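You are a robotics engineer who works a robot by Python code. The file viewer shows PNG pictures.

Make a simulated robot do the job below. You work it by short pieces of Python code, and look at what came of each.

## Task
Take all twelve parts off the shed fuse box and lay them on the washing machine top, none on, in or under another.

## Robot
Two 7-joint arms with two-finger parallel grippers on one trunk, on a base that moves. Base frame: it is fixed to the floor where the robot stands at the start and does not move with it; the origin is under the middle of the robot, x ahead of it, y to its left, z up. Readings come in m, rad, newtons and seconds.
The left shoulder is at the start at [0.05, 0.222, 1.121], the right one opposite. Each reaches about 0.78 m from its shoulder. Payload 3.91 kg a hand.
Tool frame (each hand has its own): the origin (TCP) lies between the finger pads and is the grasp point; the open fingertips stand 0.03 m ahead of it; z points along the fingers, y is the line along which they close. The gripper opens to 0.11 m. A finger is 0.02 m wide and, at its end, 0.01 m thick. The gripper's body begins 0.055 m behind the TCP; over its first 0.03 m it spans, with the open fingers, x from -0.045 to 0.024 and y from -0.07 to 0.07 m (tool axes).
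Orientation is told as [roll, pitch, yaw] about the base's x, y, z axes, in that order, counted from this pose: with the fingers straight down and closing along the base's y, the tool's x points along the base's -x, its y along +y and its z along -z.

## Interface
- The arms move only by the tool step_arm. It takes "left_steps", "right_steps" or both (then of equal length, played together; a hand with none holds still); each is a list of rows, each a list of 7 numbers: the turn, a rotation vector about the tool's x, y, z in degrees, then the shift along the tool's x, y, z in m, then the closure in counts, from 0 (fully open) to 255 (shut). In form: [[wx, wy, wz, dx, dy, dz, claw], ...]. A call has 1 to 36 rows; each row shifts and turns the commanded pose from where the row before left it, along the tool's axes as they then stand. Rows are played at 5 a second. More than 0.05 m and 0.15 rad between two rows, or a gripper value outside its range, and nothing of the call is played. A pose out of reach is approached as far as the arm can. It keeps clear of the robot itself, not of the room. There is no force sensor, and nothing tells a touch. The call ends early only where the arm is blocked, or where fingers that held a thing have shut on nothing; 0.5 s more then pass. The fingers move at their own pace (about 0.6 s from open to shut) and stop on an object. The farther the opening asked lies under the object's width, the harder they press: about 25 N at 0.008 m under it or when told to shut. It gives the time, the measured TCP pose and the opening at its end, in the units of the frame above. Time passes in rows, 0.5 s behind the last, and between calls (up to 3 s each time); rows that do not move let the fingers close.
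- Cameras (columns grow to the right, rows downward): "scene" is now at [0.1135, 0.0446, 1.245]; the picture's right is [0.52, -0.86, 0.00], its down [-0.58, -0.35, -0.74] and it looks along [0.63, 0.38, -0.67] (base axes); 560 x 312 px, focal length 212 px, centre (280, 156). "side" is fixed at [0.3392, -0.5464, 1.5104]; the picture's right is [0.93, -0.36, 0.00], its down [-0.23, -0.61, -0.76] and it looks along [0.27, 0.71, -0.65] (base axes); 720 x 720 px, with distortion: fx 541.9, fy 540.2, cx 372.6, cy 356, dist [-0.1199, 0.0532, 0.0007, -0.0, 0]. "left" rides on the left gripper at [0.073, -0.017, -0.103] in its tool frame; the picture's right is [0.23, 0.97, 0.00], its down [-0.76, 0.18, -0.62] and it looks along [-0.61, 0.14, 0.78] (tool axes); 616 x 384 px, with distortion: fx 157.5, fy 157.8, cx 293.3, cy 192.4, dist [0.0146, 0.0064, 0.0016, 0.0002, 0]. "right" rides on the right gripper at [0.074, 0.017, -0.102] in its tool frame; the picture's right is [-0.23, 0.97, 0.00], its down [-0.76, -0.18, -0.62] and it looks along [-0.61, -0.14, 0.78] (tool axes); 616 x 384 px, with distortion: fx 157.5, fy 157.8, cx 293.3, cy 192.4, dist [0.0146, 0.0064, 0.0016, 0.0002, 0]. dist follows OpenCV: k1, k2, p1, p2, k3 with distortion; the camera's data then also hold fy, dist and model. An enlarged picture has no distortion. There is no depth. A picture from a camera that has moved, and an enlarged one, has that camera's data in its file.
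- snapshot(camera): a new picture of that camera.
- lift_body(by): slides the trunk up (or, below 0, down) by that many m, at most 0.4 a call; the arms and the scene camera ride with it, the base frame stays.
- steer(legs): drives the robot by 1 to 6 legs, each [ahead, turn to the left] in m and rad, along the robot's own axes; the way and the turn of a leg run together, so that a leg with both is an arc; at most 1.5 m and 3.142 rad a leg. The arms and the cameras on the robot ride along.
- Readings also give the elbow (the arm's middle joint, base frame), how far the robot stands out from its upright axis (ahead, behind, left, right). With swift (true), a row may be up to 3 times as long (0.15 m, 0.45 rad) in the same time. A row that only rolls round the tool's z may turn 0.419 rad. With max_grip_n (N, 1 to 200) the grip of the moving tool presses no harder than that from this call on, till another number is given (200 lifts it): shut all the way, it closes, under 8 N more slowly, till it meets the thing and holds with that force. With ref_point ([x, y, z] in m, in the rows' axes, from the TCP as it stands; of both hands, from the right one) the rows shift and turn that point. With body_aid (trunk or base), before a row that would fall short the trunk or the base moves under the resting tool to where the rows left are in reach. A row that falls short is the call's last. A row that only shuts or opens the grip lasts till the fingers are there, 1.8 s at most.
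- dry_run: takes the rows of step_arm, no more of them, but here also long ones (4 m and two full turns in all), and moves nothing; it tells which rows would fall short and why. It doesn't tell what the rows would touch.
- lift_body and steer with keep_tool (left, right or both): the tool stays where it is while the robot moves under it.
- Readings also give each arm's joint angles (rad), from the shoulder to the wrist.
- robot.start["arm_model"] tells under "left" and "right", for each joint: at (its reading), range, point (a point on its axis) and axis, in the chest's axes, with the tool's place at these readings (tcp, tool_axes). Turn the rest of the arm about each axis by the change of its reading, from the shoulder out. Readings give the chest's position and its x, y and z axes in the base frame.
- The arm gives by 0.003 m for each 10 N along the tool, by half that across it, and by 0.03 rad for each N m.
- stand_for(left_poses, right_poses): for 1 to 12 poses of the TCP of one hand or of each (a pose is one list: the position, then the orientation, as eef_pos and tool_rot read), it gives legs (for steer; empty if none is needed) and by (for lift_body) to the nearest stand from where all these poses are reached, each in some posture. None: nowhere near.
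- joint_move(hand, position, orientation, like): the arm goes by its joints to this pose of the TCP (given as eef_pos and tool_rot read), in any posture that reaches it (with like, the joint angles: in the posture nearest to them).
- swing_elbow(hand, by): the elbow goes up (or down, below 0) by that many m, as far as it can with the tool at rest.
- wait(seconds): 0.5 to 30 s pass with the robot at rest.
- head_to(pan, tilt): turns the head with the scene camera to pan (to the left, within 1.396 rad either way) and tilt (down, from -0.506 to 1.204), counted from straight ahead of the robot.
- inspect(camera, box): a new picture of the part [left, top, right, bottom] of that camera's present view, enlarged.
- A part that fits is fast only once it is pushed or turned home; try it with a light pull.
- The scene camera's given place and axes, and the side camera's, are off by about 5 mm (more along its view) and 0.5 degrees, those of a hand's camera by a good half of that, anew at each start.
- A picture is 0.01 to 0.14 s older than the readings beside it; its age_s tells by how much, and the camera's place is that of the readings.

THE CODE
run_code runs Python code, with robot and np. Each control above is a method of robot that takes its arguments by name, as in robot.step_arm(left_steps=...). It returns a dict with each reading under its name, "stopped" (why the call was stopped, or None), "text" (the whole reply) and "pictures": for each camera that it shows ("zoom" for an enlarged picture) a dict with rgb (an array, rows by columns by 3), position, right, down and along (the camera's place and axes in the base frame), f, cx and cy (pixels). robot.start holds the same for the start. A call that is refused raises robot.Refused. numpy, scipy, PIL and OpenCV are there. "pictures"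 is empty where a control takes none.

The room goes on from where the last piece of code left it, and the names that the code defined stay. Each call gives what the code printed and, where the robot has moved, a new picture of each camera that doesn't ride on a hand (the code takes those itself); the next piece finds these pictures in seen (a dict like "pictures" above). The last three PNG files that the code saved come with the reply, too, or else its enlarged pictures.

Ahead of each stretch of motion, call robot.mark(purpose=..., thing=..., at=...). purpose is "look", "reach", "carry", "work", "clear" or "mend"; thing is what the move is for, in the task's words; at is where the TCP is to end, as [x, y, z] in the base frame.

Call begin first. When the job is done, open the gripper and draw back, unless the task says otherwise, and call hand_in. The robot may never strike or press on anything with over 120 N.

Request:
begin()

```text
The code runs in /workdir/runs/start0.
t: 0.0
left_eef_pos: [0.2653, 0.3046, 1.0992]
left_tool_rot: [-0.003, 0.0, -0.002]
left_width: 0.1099
left_joint angles: [0.208, 2.068, 0.264, 2.265, -0.888, 1.597, -2.424]
left_elbow: [0.0387, 0.4773, 1.2706]
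right_eef_pos: [0.4329, -0.0026, 1.1107]
right_tool_rot: [0.001, 0.001, 0.002]
right_width: 0.1101
right_joint angles: [1.916, 0.194, -1.44, 1.382, -1.265, 1.819, -1.892]
right_elbow: [0.3283, -0.2598, 1.2243]
trunk travel left (down, up): [-0.363, 0.119]
robot x, y, heading: [0.0011, 0.0019, -0.0]
stands out: [0.478, 0.293, 0.556, 0.322]
chest position: [0.0004, -0.0009, 1.1214]
chest axes: [[1.0, 0.0, 0.0], [0.0, 1.0, 0.0], [0.0, 0.0, 1.0]]
head pan, tilt: [0.545, 0.74]
at 0 s; pictures: scene, side
```

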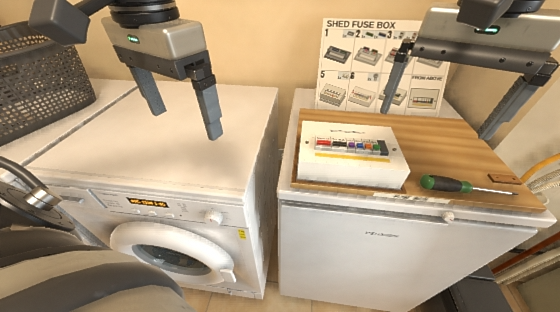

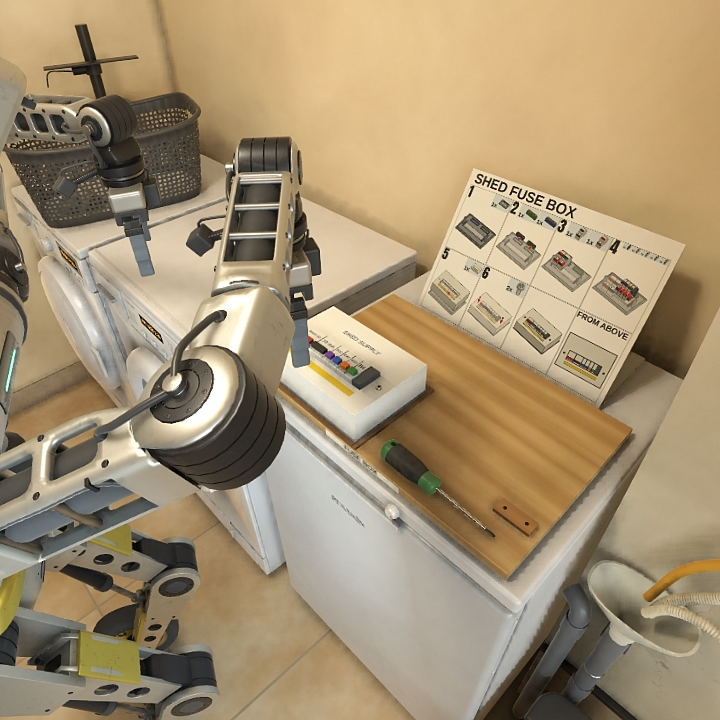

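```python
from PIL import Image
def save(p,name):
    Image.fromarray(np.asarray(p['rgb']).astype(np.uint8)).save(name)
r=robot.inspect(camera='side',box=[410,160,690,420]); save(r['pictures']['zoom'],'a.png'); print(r['text']); print({k:v for k,v in r['pictures']['zoom'].items() if k!='rgb'}, r['pictures']['zoom']['rgb'].shape)
r=robot.inspect(camera='side',box=[270,290,450,460]); save(r['pictures']['zoom'],'b.png')
r=robot.inspect(camera='scene',box=[280,100,430,210]); save(r['pictures']['zoom'],'c.png')
print(robot.start.keys())
print(robot.start['arm_model'])
```

```text
2.43 times; it has an f, cx and cy of its own
{'position': array([ 0.3392, -0.5464,  1.5104]), 'right': array([ 0.9346, -0.3557,  0.    ]), 'down': array([-0.2313, -0.6077, -0.7597]), 'along': array([ 0.2703,  0.71  , -0.6502]), 'f': 1317.2, 'cx': -91.1, 'cy': 530.3, 'age_s': 0.089} (720, 720, 3)
dict_keys(['stopped', 'text', 't', 'left_eef_pos', 'left_tool_rot', 'left_width', 'left_joint angles', 'left_elbow', 'right_eef_pos', 'right_tool_rot', 'right_width', 'right_joint angles', 'right_elbow', 'trunk travel left (down, up)', 'robot x, y, heading', 'stands out', 'chest position', 'chest axes', 'head pan, tilt', 'pictures', 'arm_model'])
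{'left': {'at': [0.207, 2.06822, 0.26354, 2.26491, -0.8889, 1.59645, -2.42426], 'range': [[-1.15192, 2.96706], [-0.40143, 2.56563], [-2.56563, 2.56563], [0.03491, 2.51327], [-2.86234, 2.86234], [-2.00713, 2.00713], [-3.00197, 3.00197]], 'point': [[0.05, 0.1578, 0.0], [0.05, 0.2222, 0.0], [0.0412, 0.3007, 0.0417], [0.0388, 0.4813, 0.1474], [0.1181, 0.4326, 0.1624], [0.2655, 0.3038, 0.1675], [0.2655, 0.3037, 0.1125]], 'axis': [[0.0, -1.0, 0.0], [0.9786, 0.0, 0.2055], [0.0981, -0.8788, -0.467], [0.4294, 0.4607, -0.7768], [-0.7528, 0.6578, -0.026], [0.658, 0.753, -0.0011], [0.0005, 0.001, 1.0]], 'slides': [False, False, False, False, False, False, False], 'tcp': [0.2654, 0.3036, -0.0225], 'tool_axes': [[-1.0, 0.0009, 0.0005], [0.0009, 1.0, -0.001], [-0.0005, -0.001, -1.0]]}, 'right': {'at': [1.91655, 0.19373, -1.44025, 1.38213, -1.26501, 1.81951, -1.89246], 'range': [[-1.15192, 2.96706], [-0.40143, 2.56563], [-2.56563, 2.56563], [0.03491, 2.51327], [-2.86234, 2.86234], [-2.00713, 2.00713], [-3.00197, 3.00197]], 'point': [[0.05, -0.1578, 0.0], [0.05, -0.2222, 0.0], [0.1324, -0.2394, 0.0297], [0.3275, -0.2601, 0.1027], [0.3733, -0.1828, 0.1312], [0.4333, -0.0027, 0.1795], [0.4333, -0.0027, 0.1245]], 'axis': [[0.0, -1.0, 0.0], [0.3389, 0.0, -0.9408], [0.9232, -0.1925, 0.3325], [-0.3596, -0.1277, 0.9243], [0.3063, 0.9195, 0.2462], [-0.9488, 0.316, 0.0003], [-0.0002, 0.0002, -1.0]], 'slides': [False, False, False, False, False, False, False], 'tcp': [0.4333, -0.0027, -0.0105], 'tool_axes': [[-1.0, -0.0001, 0.0002], [-0.0001, 1.0, 0.0002], [-0.0002, 0.0002, -1.0]]}}
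at 0 s; pictures: a.png, b.png, c.png
```

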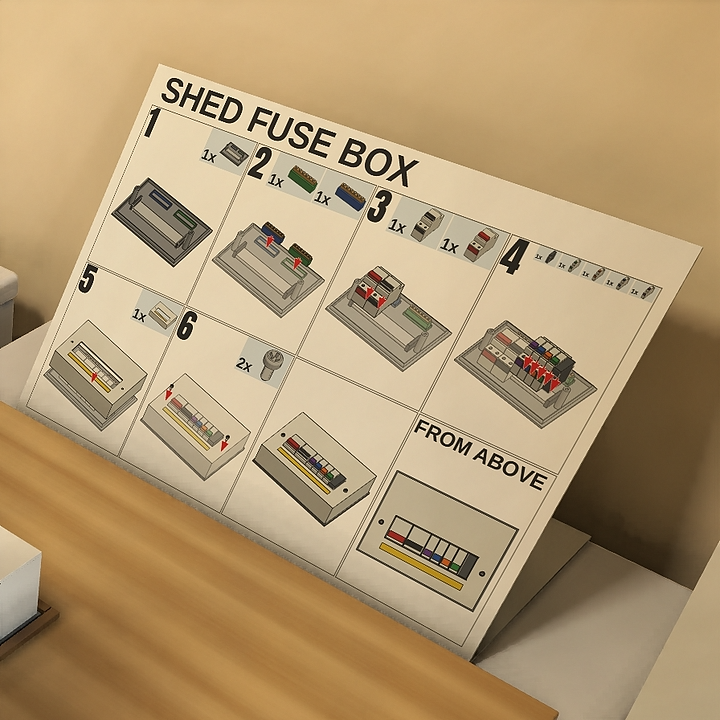

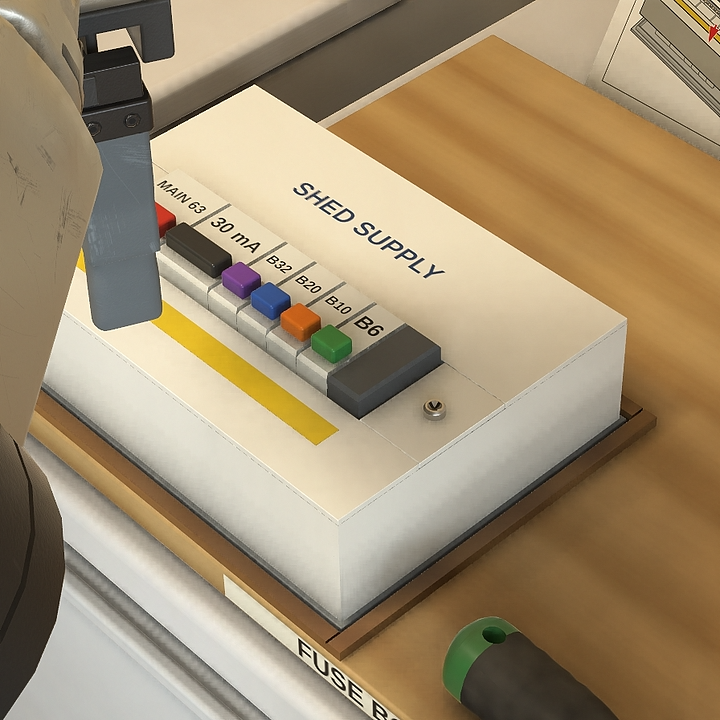

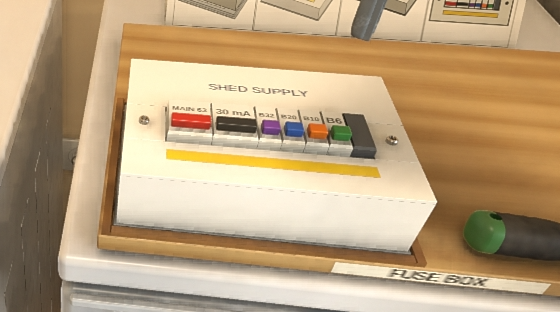

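```python
for n,b in zip('abc',[[440,180,560,300],[520,205,640,325],[570,225,690,345]]):
    r=robot.inspect(camera='side',box=b); save(r['pictures']['zoom'],n+'.png'); print(r['text'])
```

```text
5.76 times; it has an f, cx and cy of its own
5.60 times; it has an f, cx and cy of its own
5.49 times; it has an f, cx and cy of its own
at 0 s; pictures: a.png, b.png, c.png
```

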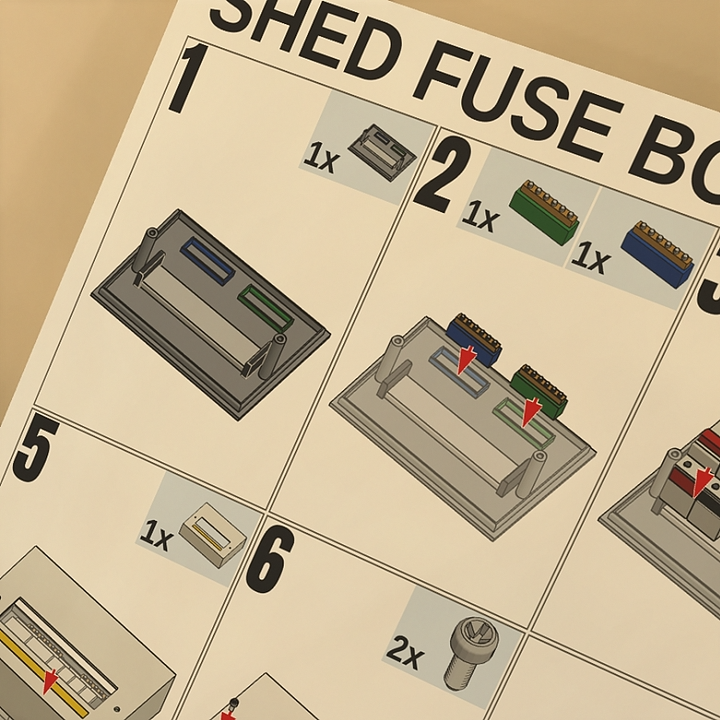

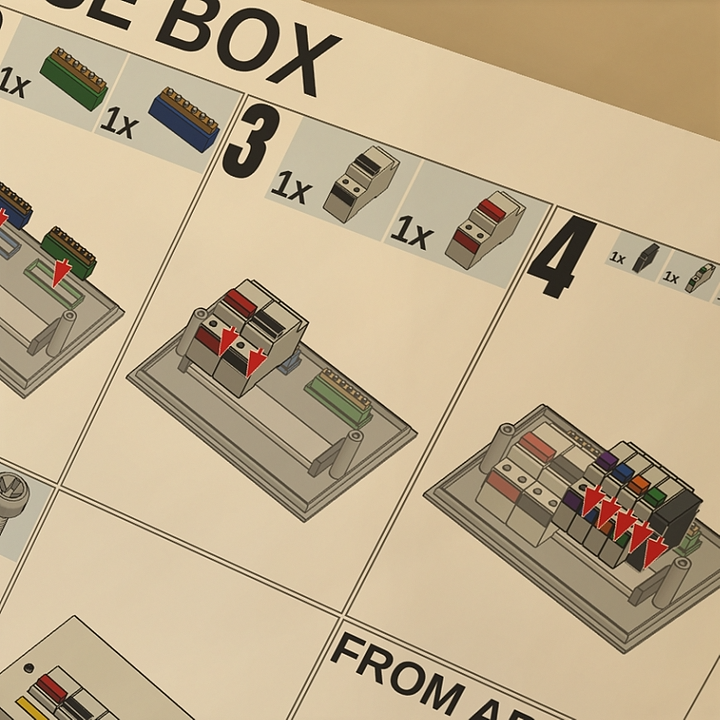

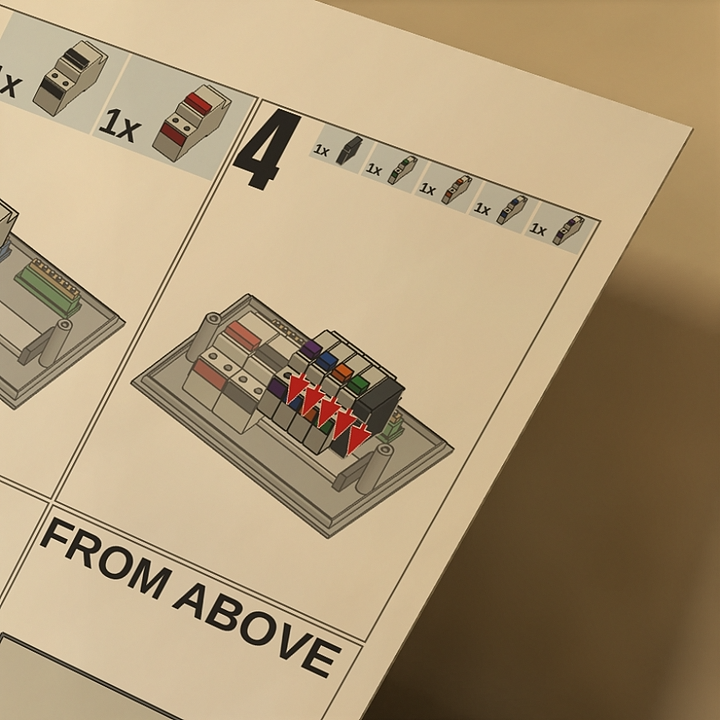

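```python
for n,b in zip('abc',[[415,235,535,355],[510,290,630,410],[370,420,550,570]]):
    r=robot.inspect(camera='side',box=b); save(r['pictures']['zoom'],n+'.png'); print(r['text'])
```

```text
5.87 times; it has an f, cx and cy of its own
5.71 times; it has an f, cx and cy of its own
3.89 times; it has an f, cx and cy of its own
at 0 s; pictures: a.png, b.png, c.png
```

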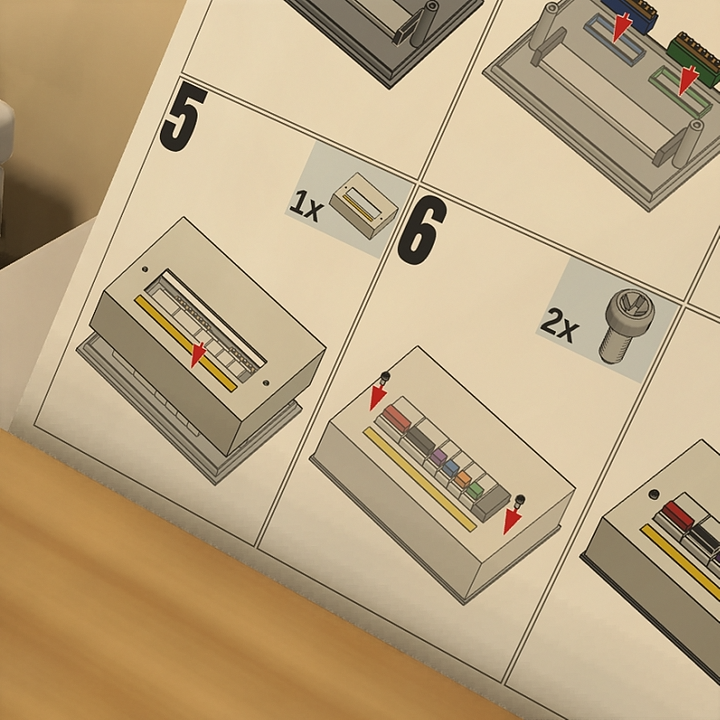

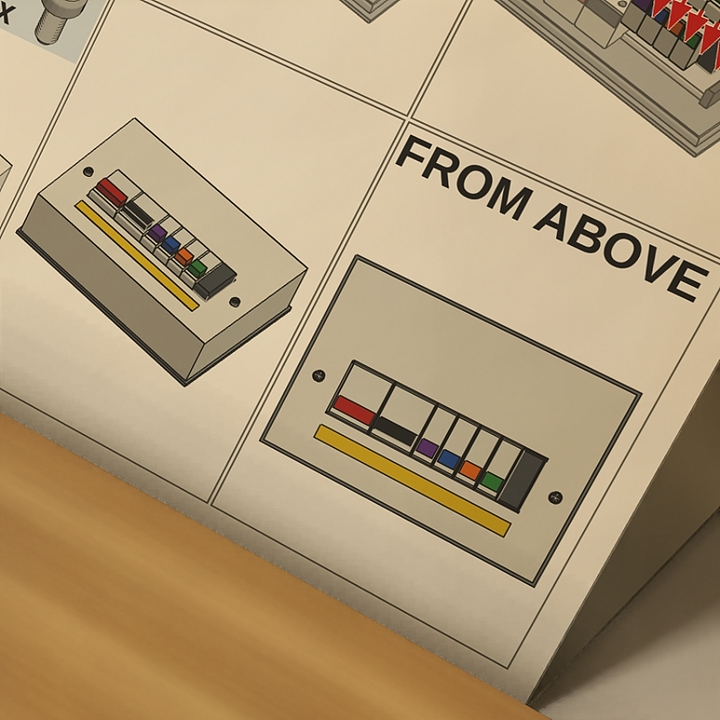

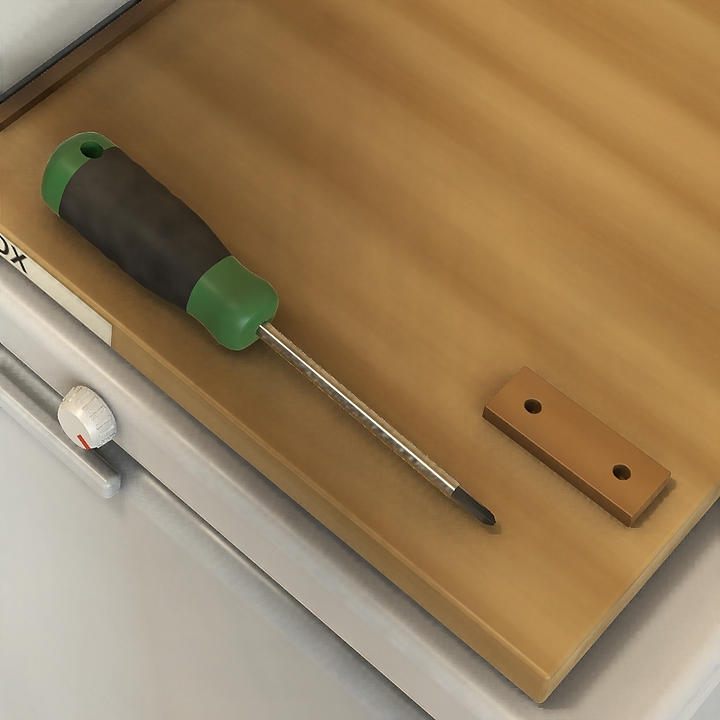

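```python
S0={}
for n,c in zip('ab',['left','right']):
    r=robot.snapshot(camera=c); S0[c]=r['pictures'][c]; Image.fromarray(S0[c]['rgb']).resize((1232,768),Image.LANCZOS).save(n+'.png'); print({k:v for k,v in S0[c].items() if k!='rgb'})
for c in ['scene','side']:
    S0[c]=robot.snapshot(camera=c)['pictures'][c];print({k:v for k,v in S0[c].items() if k!='rgb'})
r=robot.inspect(camera='scene',box=[400,150,550,225]); save(r['pictures']['zoom'],'c.png')
```

```text
{'position': array([0.1911, 0.2864, 1.2017]), 'right': array([-0.225 ,  0.9744, -0.001 ]), 'down': array([0.7626, 0.1767, 0.6223]), 'along': array([ 0.6065,  0.1393, -0.7828]), 'f': 157.5, 'cx': 293.3, 'cy': 192.4, 'fy': 157.8, 'dist': array([0.0146, 0.0064, 0.0016, 0.0002, 0.    ]), 'model': 'radial', 'age_s': 0.048}
{'position': array([0.3583, 0.0148, 1.2132]), 'right': array([0.2263, 0.9741, 0.0018]), 'down': array([ 0.7622, -0.1783,  0.6223]), 'along': array([ 0.6064, -0.1394, -0.7828]), 'f': 157.5, 'cx': 293.3, 'cy': 192.4, 'fy': 157.8, 'dist': array([0.0146, 0.0064, 0.0016, 0.0002, 0.    ]), 'model': 'radial', 'age_s': 0.05}
{'position': array([0.1135, 0.0446, 1.245 ]), 'right': array([ 0.5179, -0.8554,  0.    ]), 'down': array([-0.5764, -0.349 , -0.7389]), 'along': array([ 0.6321,  0.3827, -0.6738]), 'f': 211.6, 'cx': 280.0, 'cy': 156.0, 'age_s': 0.05}
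{'position': array([ 0.3392, -0.5464,  1.5104]), 'right': array([ 0.9346, -0.3557,  0.    ]), 'down': array([-0.2313, -0.6077, -0.7597]), 'along': array([ 0.2703,  0.71  , -0.6502]), 'f': 541.9, 'cx': 372.6, 'cy': 356.0, 'fy': 540.2, 'dist': array([-0.1199,  0.0532,  0.0007, -0.    ,  0.    ]), 'model': 'radial', 'age_s': 0.089}
at 0 s; pictures: a.png, b.png, c.png
```

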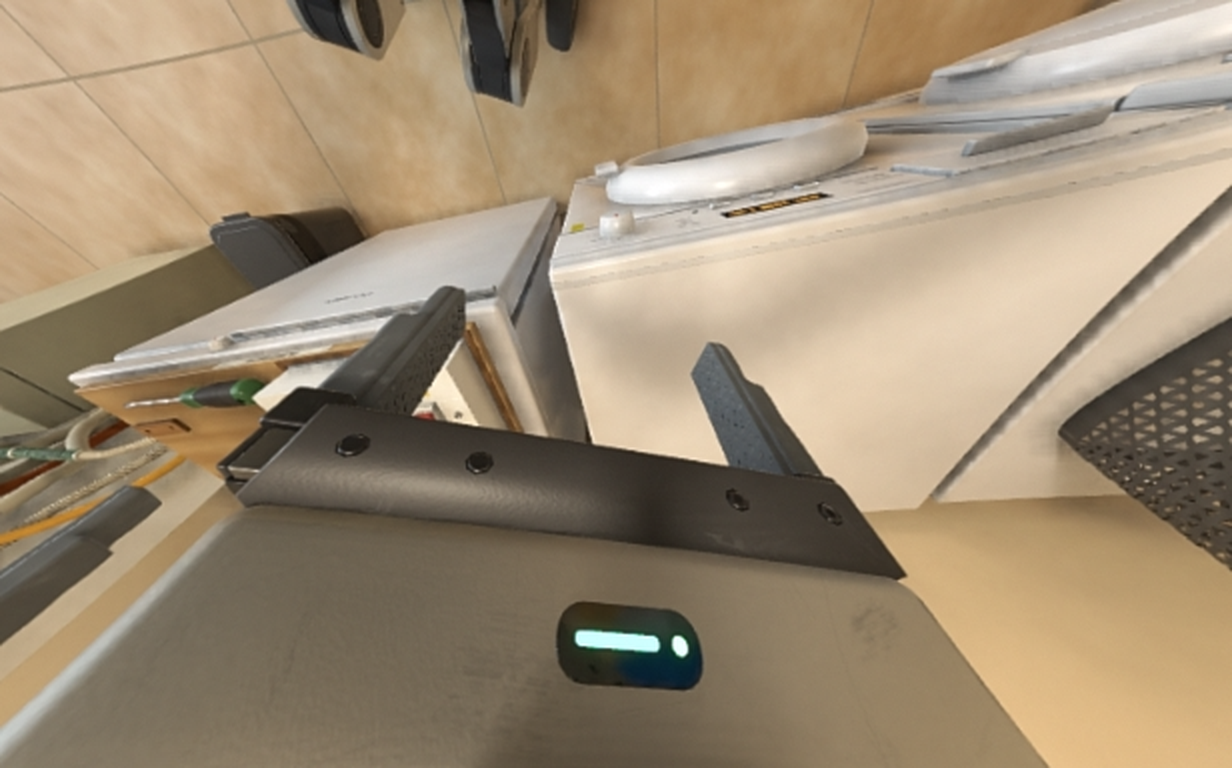

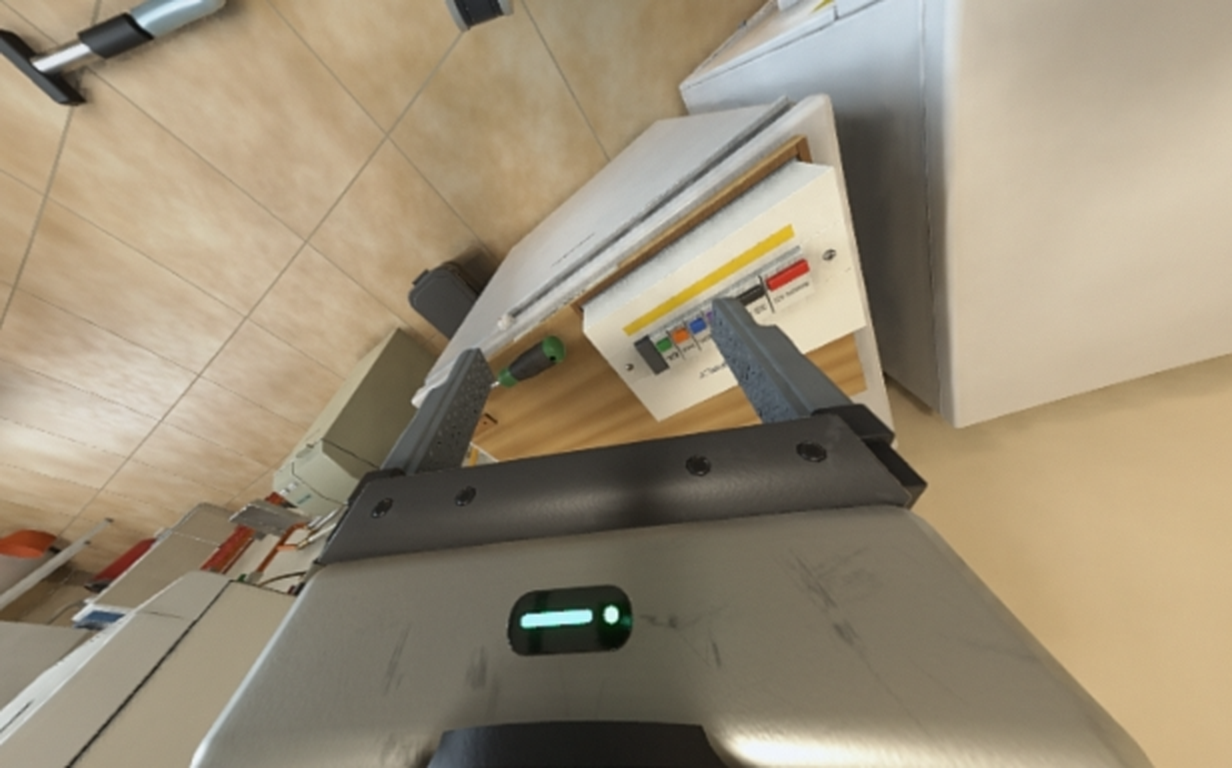

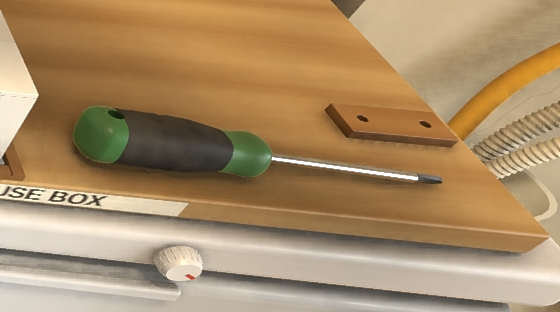

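```python
import cv2
from scipy.spatial.transform import Rotation as Rot
from scipy.optimize import least_squares
np.set_printoptions(precision=4,suppress=True)
def camR(p):
    R=np.array([p['right'],p['down'],p['along']],float).T
    u,s,vt=np.linalg.svd(R); return u@vt
def ray(p,uv):
    K=np.array([[p['f'],0,p['cx']],[0,p.get('fy',p['f']),p['cy']],[0,0,1.]])
    d=p.get('dist',None)
    n=cv2.undistortPointsIter(np.array([[uv]],float),K,None if d is None else np.array(d,float),None,None,(3,100,1e-10))[0,0]
    v=camR(p)@np.array([n[0],n[1],1]); return np.array(p['position'],float),v/np.linalg.norm(v)
def proj(p,X):
    X=np.atleast_2d(np.array(X,float)); c=(X-p['position'])@camR(p)
    K=np.array([[p['f'],0,p['cx']],[0,p.get('fy',p['f']),p['cy']],[0,0,1.]])
    d=p.get('dist',None)
    uv=cv2.projectPoints(c,np.zeros(3),np.zeros(3),K,np.zeros(5) if d is None else np.array(d,float))[0][:,0]
    return uv if len(uv)>1 else uv[0]
def tri(obs):
    A=np.zeros((3,3));b=np.zeros(3);rs=[ray(p,uv) for p,uv in obs]
    for o,v in rs:
        M=np.eye(3)-np.outer(v,v);A+=M;b+=M@o
    X=np.linalg.solve(A,b)
    return X,np.array([np.linalg.norm(np.cross(X-o,v)) for o,v in rs])
def onz(p,uv,z):
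    o,v=ray(p,uv); return o+v*(z-o[2])/v[2]
def zoom(c,box,name=None,scale=1):
    p=robot.inspect(camera=c,box=[float(x) for x in box])['pictures']['zoom']
    if name:
        im=Image.fromarray(p['rgb'])
        if scale!=1: im=im.resize((im.width*scale,im.height*scale),Image.BICUBIC)
        im.save(name)
    return p
Z={}
Z['r_box']=zoom('right',[280,60,450,220],'a.png',2)
Z['sc_box']=zoom('scene',[285,115,420,200],'b.png',2)
Z['sd_box']=zoom('side',[275,295,440,455],'c.png',2)
for k in Z: print(k,Z[k]['rgb'].shape,Z[k]['f'],Z[k]['cx'],Z[k]['cy'])
```

```text
r_box (385, 616, 3) 382.6 137.8 318.1
sc_box (312, 560, 3) 776.6 13.9 150.5
sd_box (720, 720, 3) 2348.9 426.0 276.4
at 0 s; pictures: a.png, b.png, c.png
```

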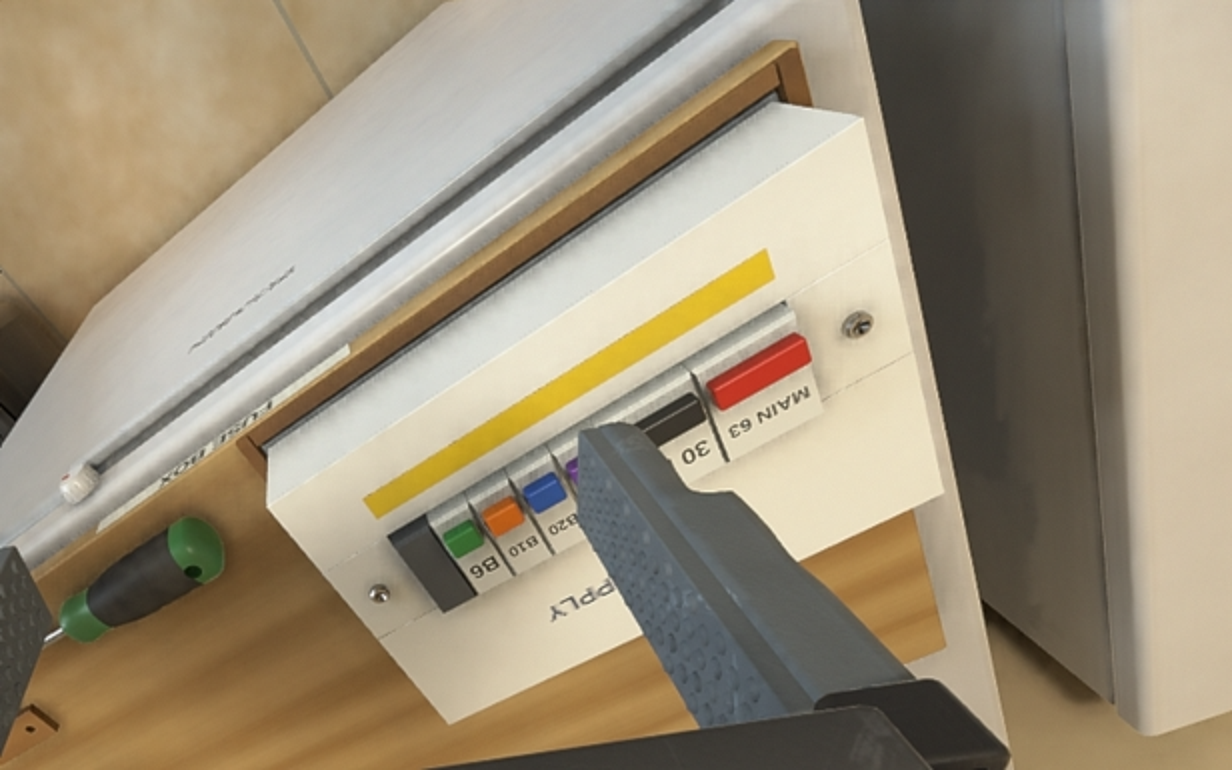

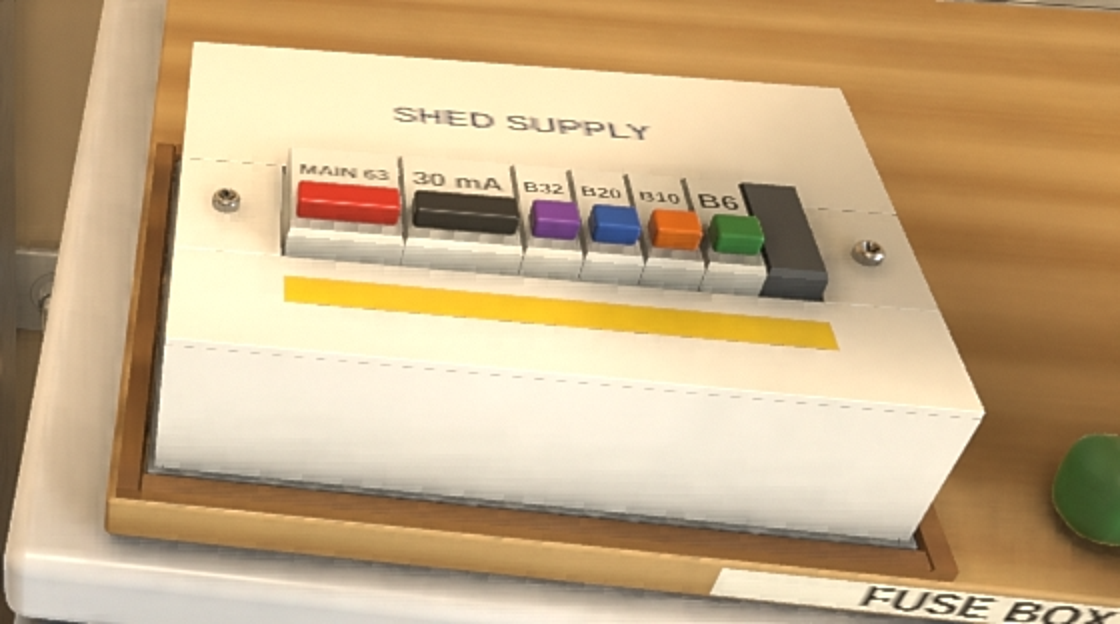

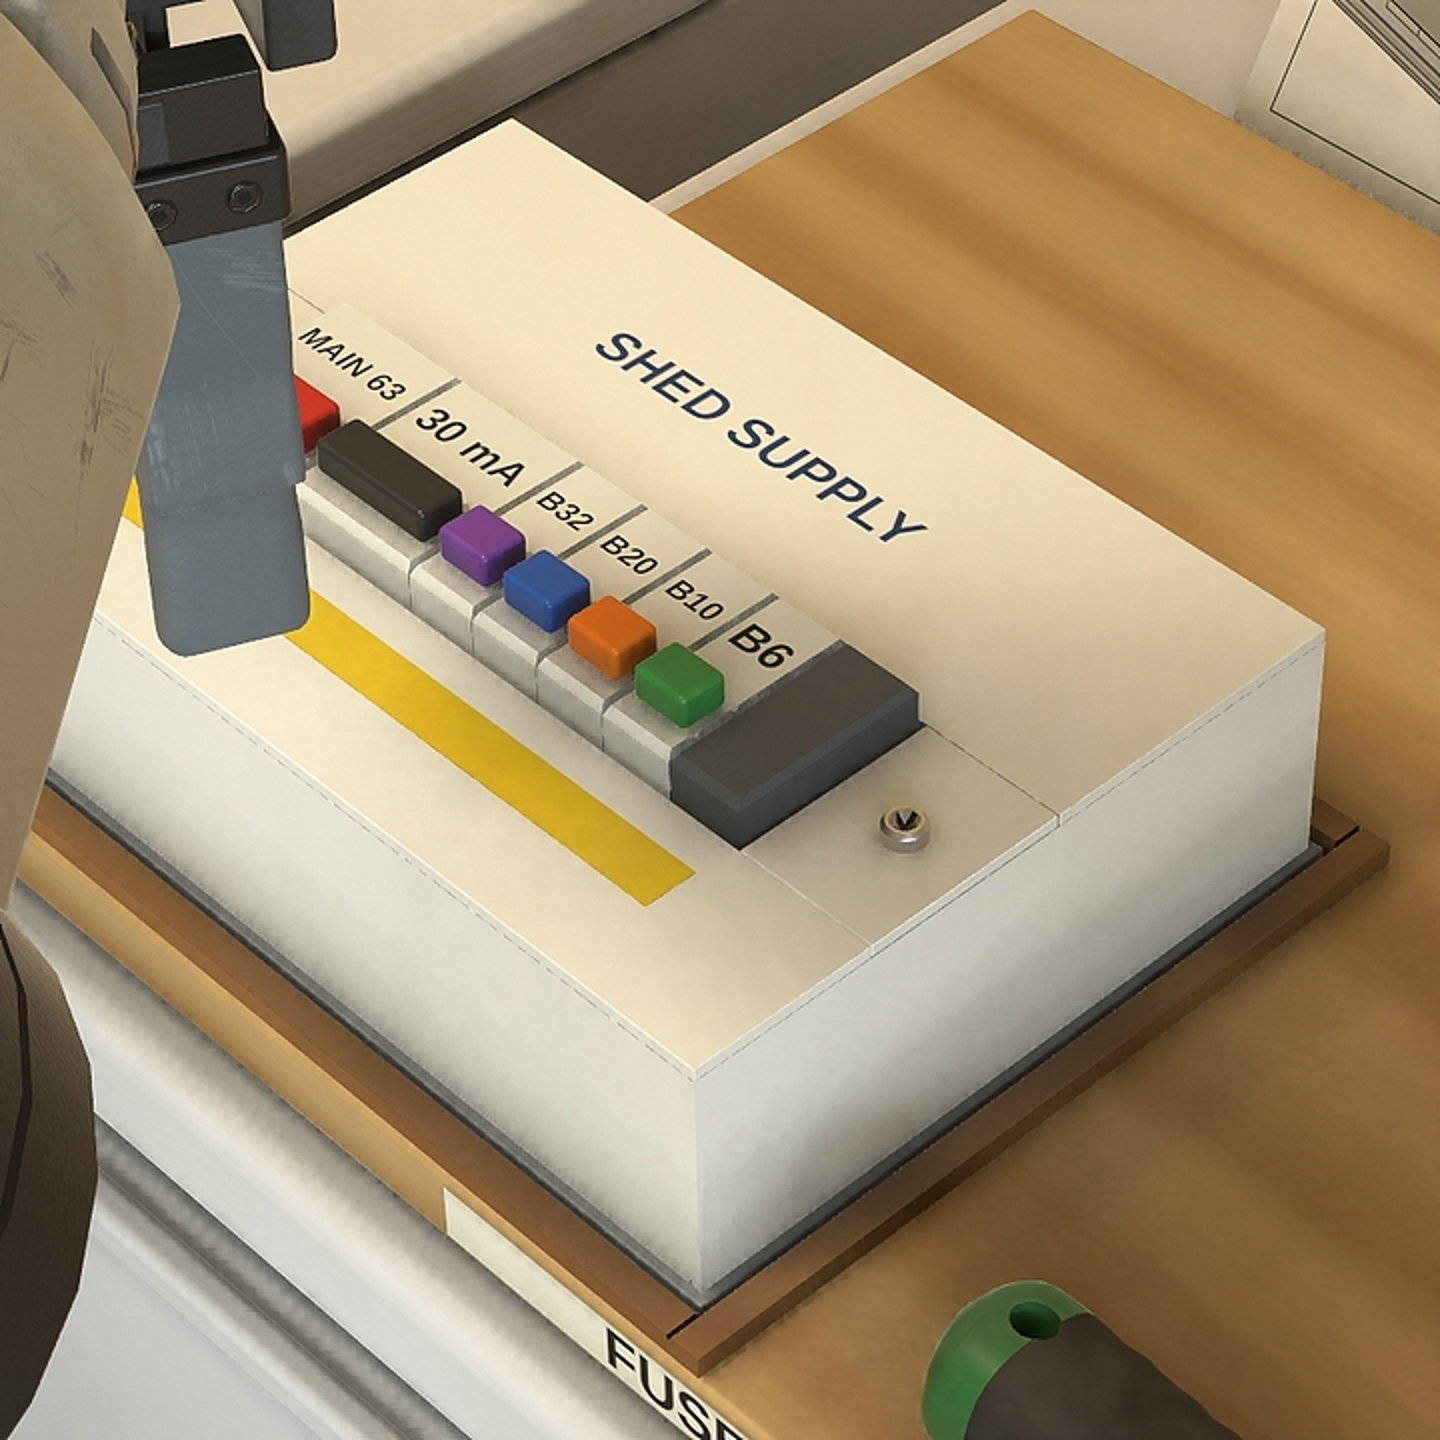

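```python
obs={
'FL':[('r_box',862,118),('sc_box',165,340)],
'FR':[('r_box',267,505),('sc_box',985,412),('sd_box',695,1072)],
'BL':[('r_box',943,493),('sc_box',194,42),('sd_box',512,119)],
'BR':[('r_box',449,724),('sc_box',838,89),('sd_box',1325,632)],
'yFL':[('r_box',766,248),('sc_box',284,301)],
'yBL':[('r_box',775,278),('sc_box',285,276)],
'yFR':[('r_box',362,498),('sc_box',839,350),('sd_box',648,906)],
'yBR':[('r_box',378,520),('sc_box',830,323),('sd_box',696,873)],
'sR':[('r_box',378,595),('sc_box',870,248),('sd_box',906,820)],
'sL':[('r_box',860,326),('sc_box',226,195)],
'bFR':[('r_box',268,447),('sc_box',909,541),('sd_box',700,1293)],
'boardBL':[('r_box',946,648),('sd_box',1030,10)],
}
for k,o in obs.items():
    X,e=tri([(Z[c],(u/2,v/2)) for c,u,v in o]); print(k,X,e)
# screw close-ups
for n,c,k in [('a','side','sR'),('b','right','sL'),('c','right','sR')]:
    X,_=tri([(Z[cc],(u/2,v/2)) for cc,u,v in obs[k]])
    u,v=proj(S0[c],X); h=12 if c=='side' else 8
    Z[c+k]=zoom(c,[u-h,v-h,u+h,v+h],n+'.png'); print(Z[c+k]['f'])
```

```text
FL [0.4201 0.1846 0.9271] [0.0029 0.0029]
FR [ 0.5092 -0.0265  0.9284] [0.003  0.0026 0.0009]
BL [0.5641 0.2463 0.9303] [0.0026 0.0019 0.0008]
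BR [0.6562 0.0373 0.9281] [0.0019 0.0015 0.0005]
yFL [0.4517 0.1606 0.9293] [0.0027 0.0027]
yBL [0.4623 0.1651 0.9294] [0.0028 0.0028]
yFR [0.5143 0.013  0.9291] [0.0028 0.0024 0.0008]
yBR [0.5252 0.0177 0.9294] [0.0033 0.0026 0.0011]
sR [0.5625 0.0131 0.9329] [0.002  0.0018 0.0003]
sL [0.4849 0.1959 0.9327] [0.0022 0.0022]
bFR [ 0.509  -0.0266  0.872 ] [0.0033 0.0028 0.0011]
boardBL [0.719  0.3289 0.8703] [0.0017 0.0017]
7759.8
2490.5
2490.5
at 0 s; pictures: a.png, b.png, c.png
```

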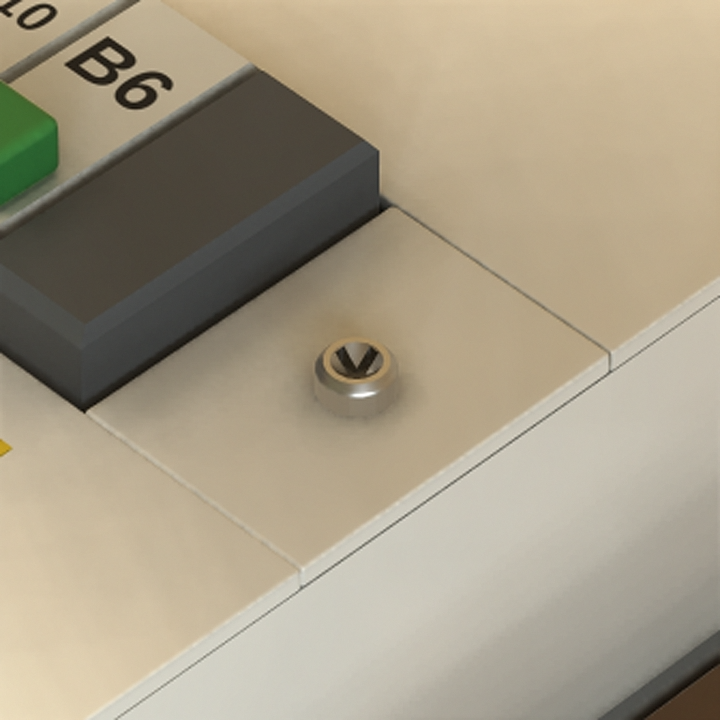

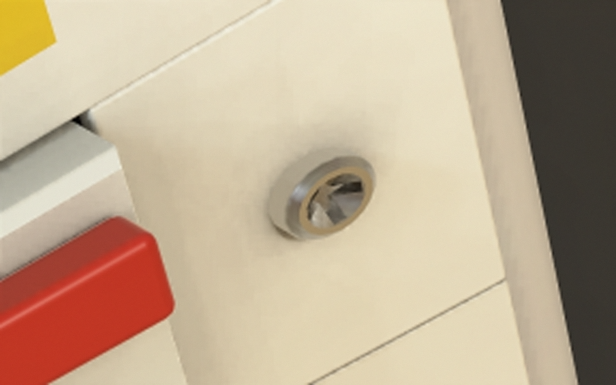

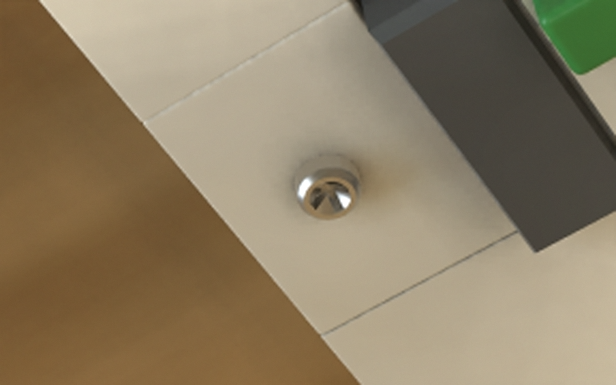

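```python
Z['sd_drv']=zoom('side',[370,420,550,590],'a.png',2)
Z['sc_drv']=zoom('scene',[410,160,530,215],'b.png',2)
Z['r_drv']=zoom('right',[225,155,305,215],'c.png',2)
```

```text
at 0 s; pictures: a.png, b.png, c.png
```

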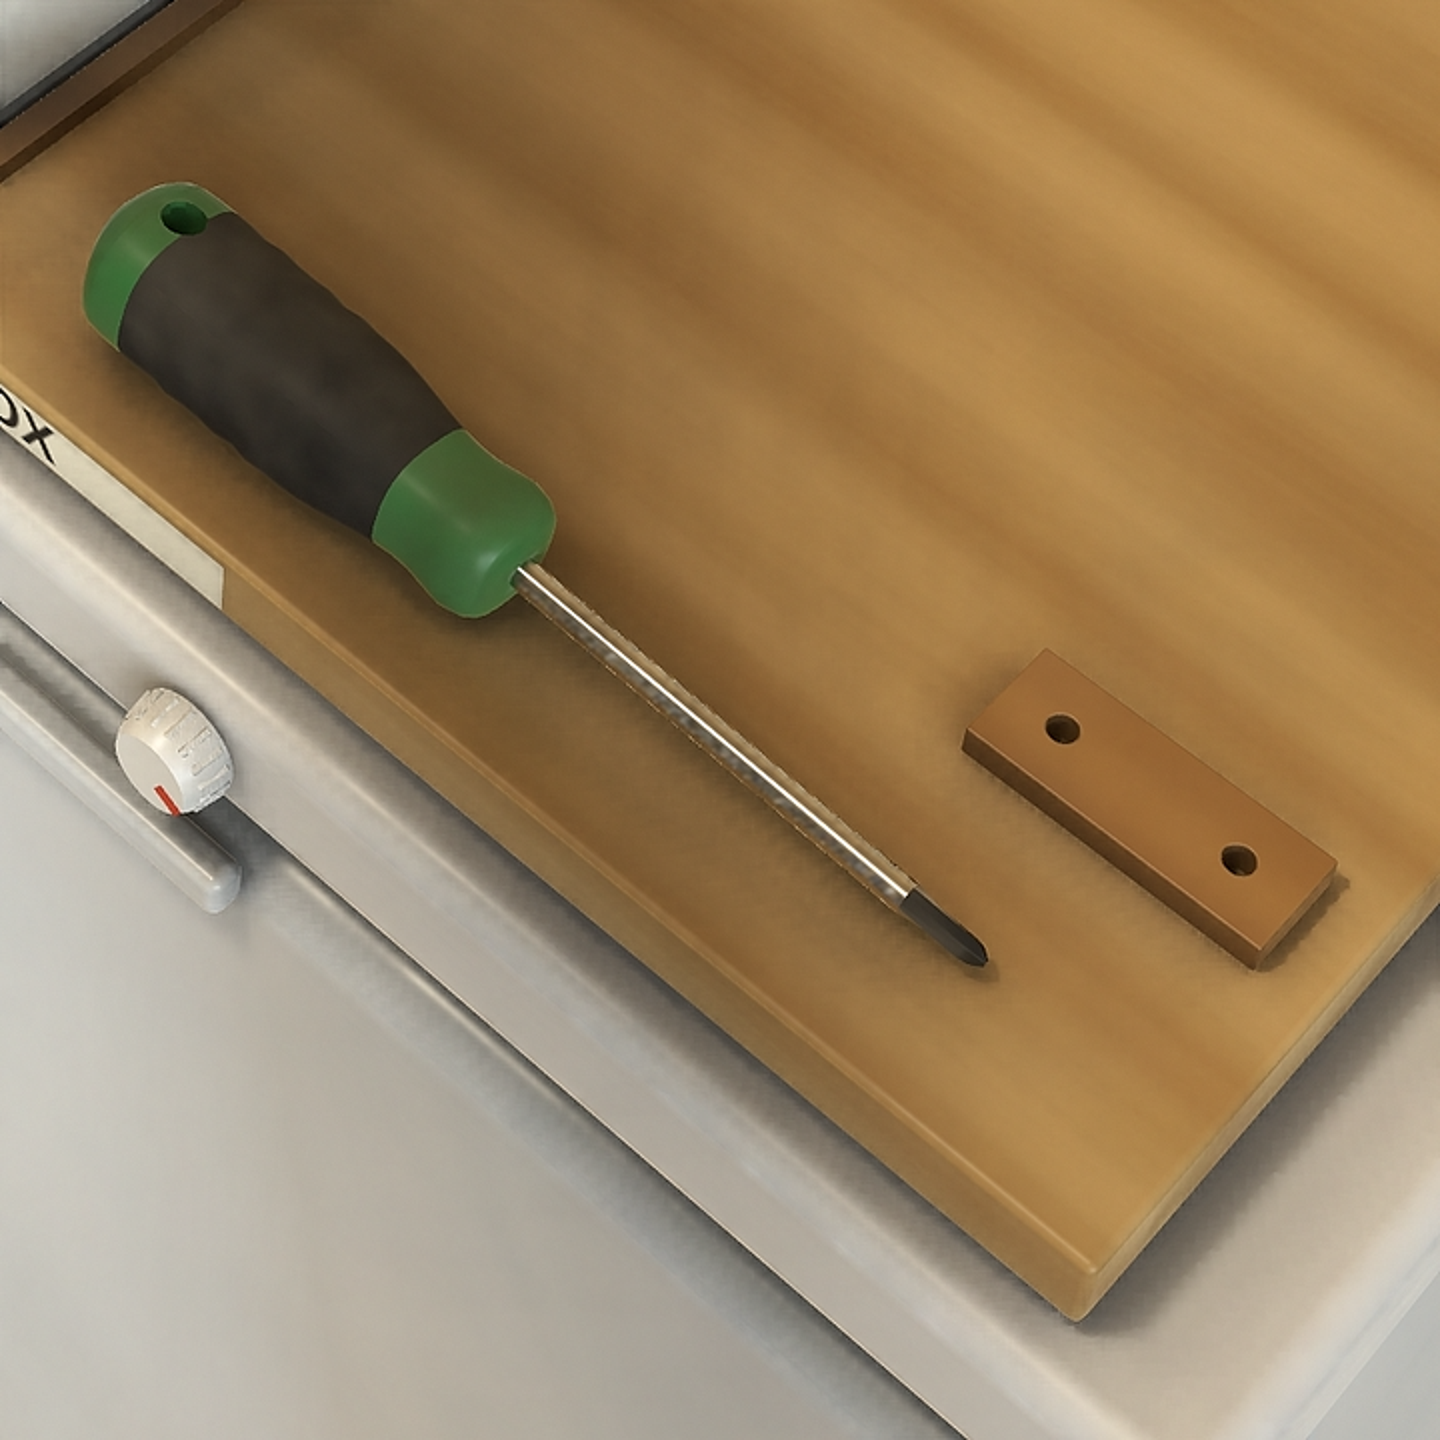

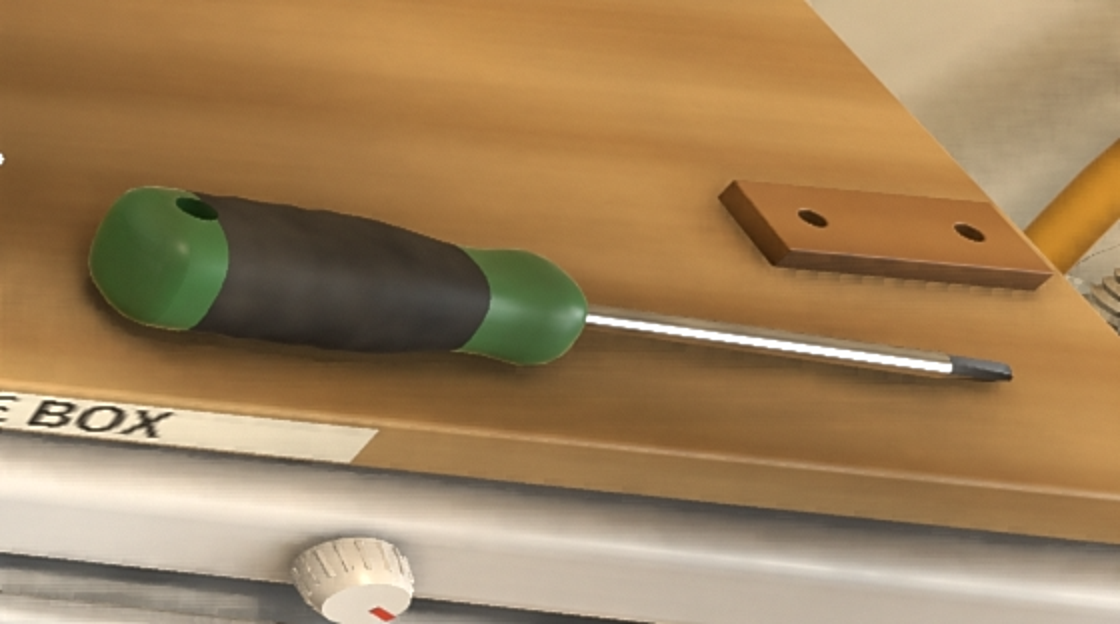

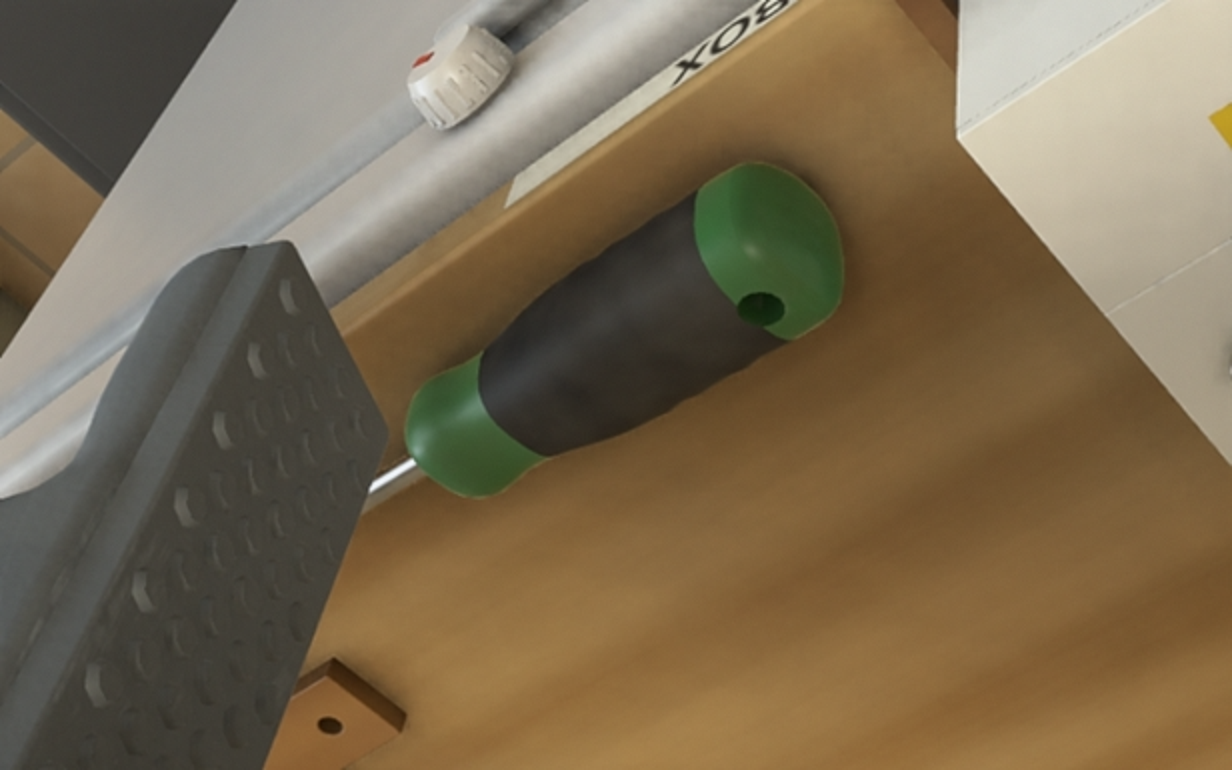

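```python
Z['sd_wm']=zoom('side',[0,100,440,500],'a.png',2)
Z['sc_wm']=zoom('scene',[0,60,320,240],'b.png',2)
Z['sd_base']=zoom('side',[0,400,320,720],'c.png',1)
```

```text
at 0 s; pictures: a.png, b.png, c.png
```

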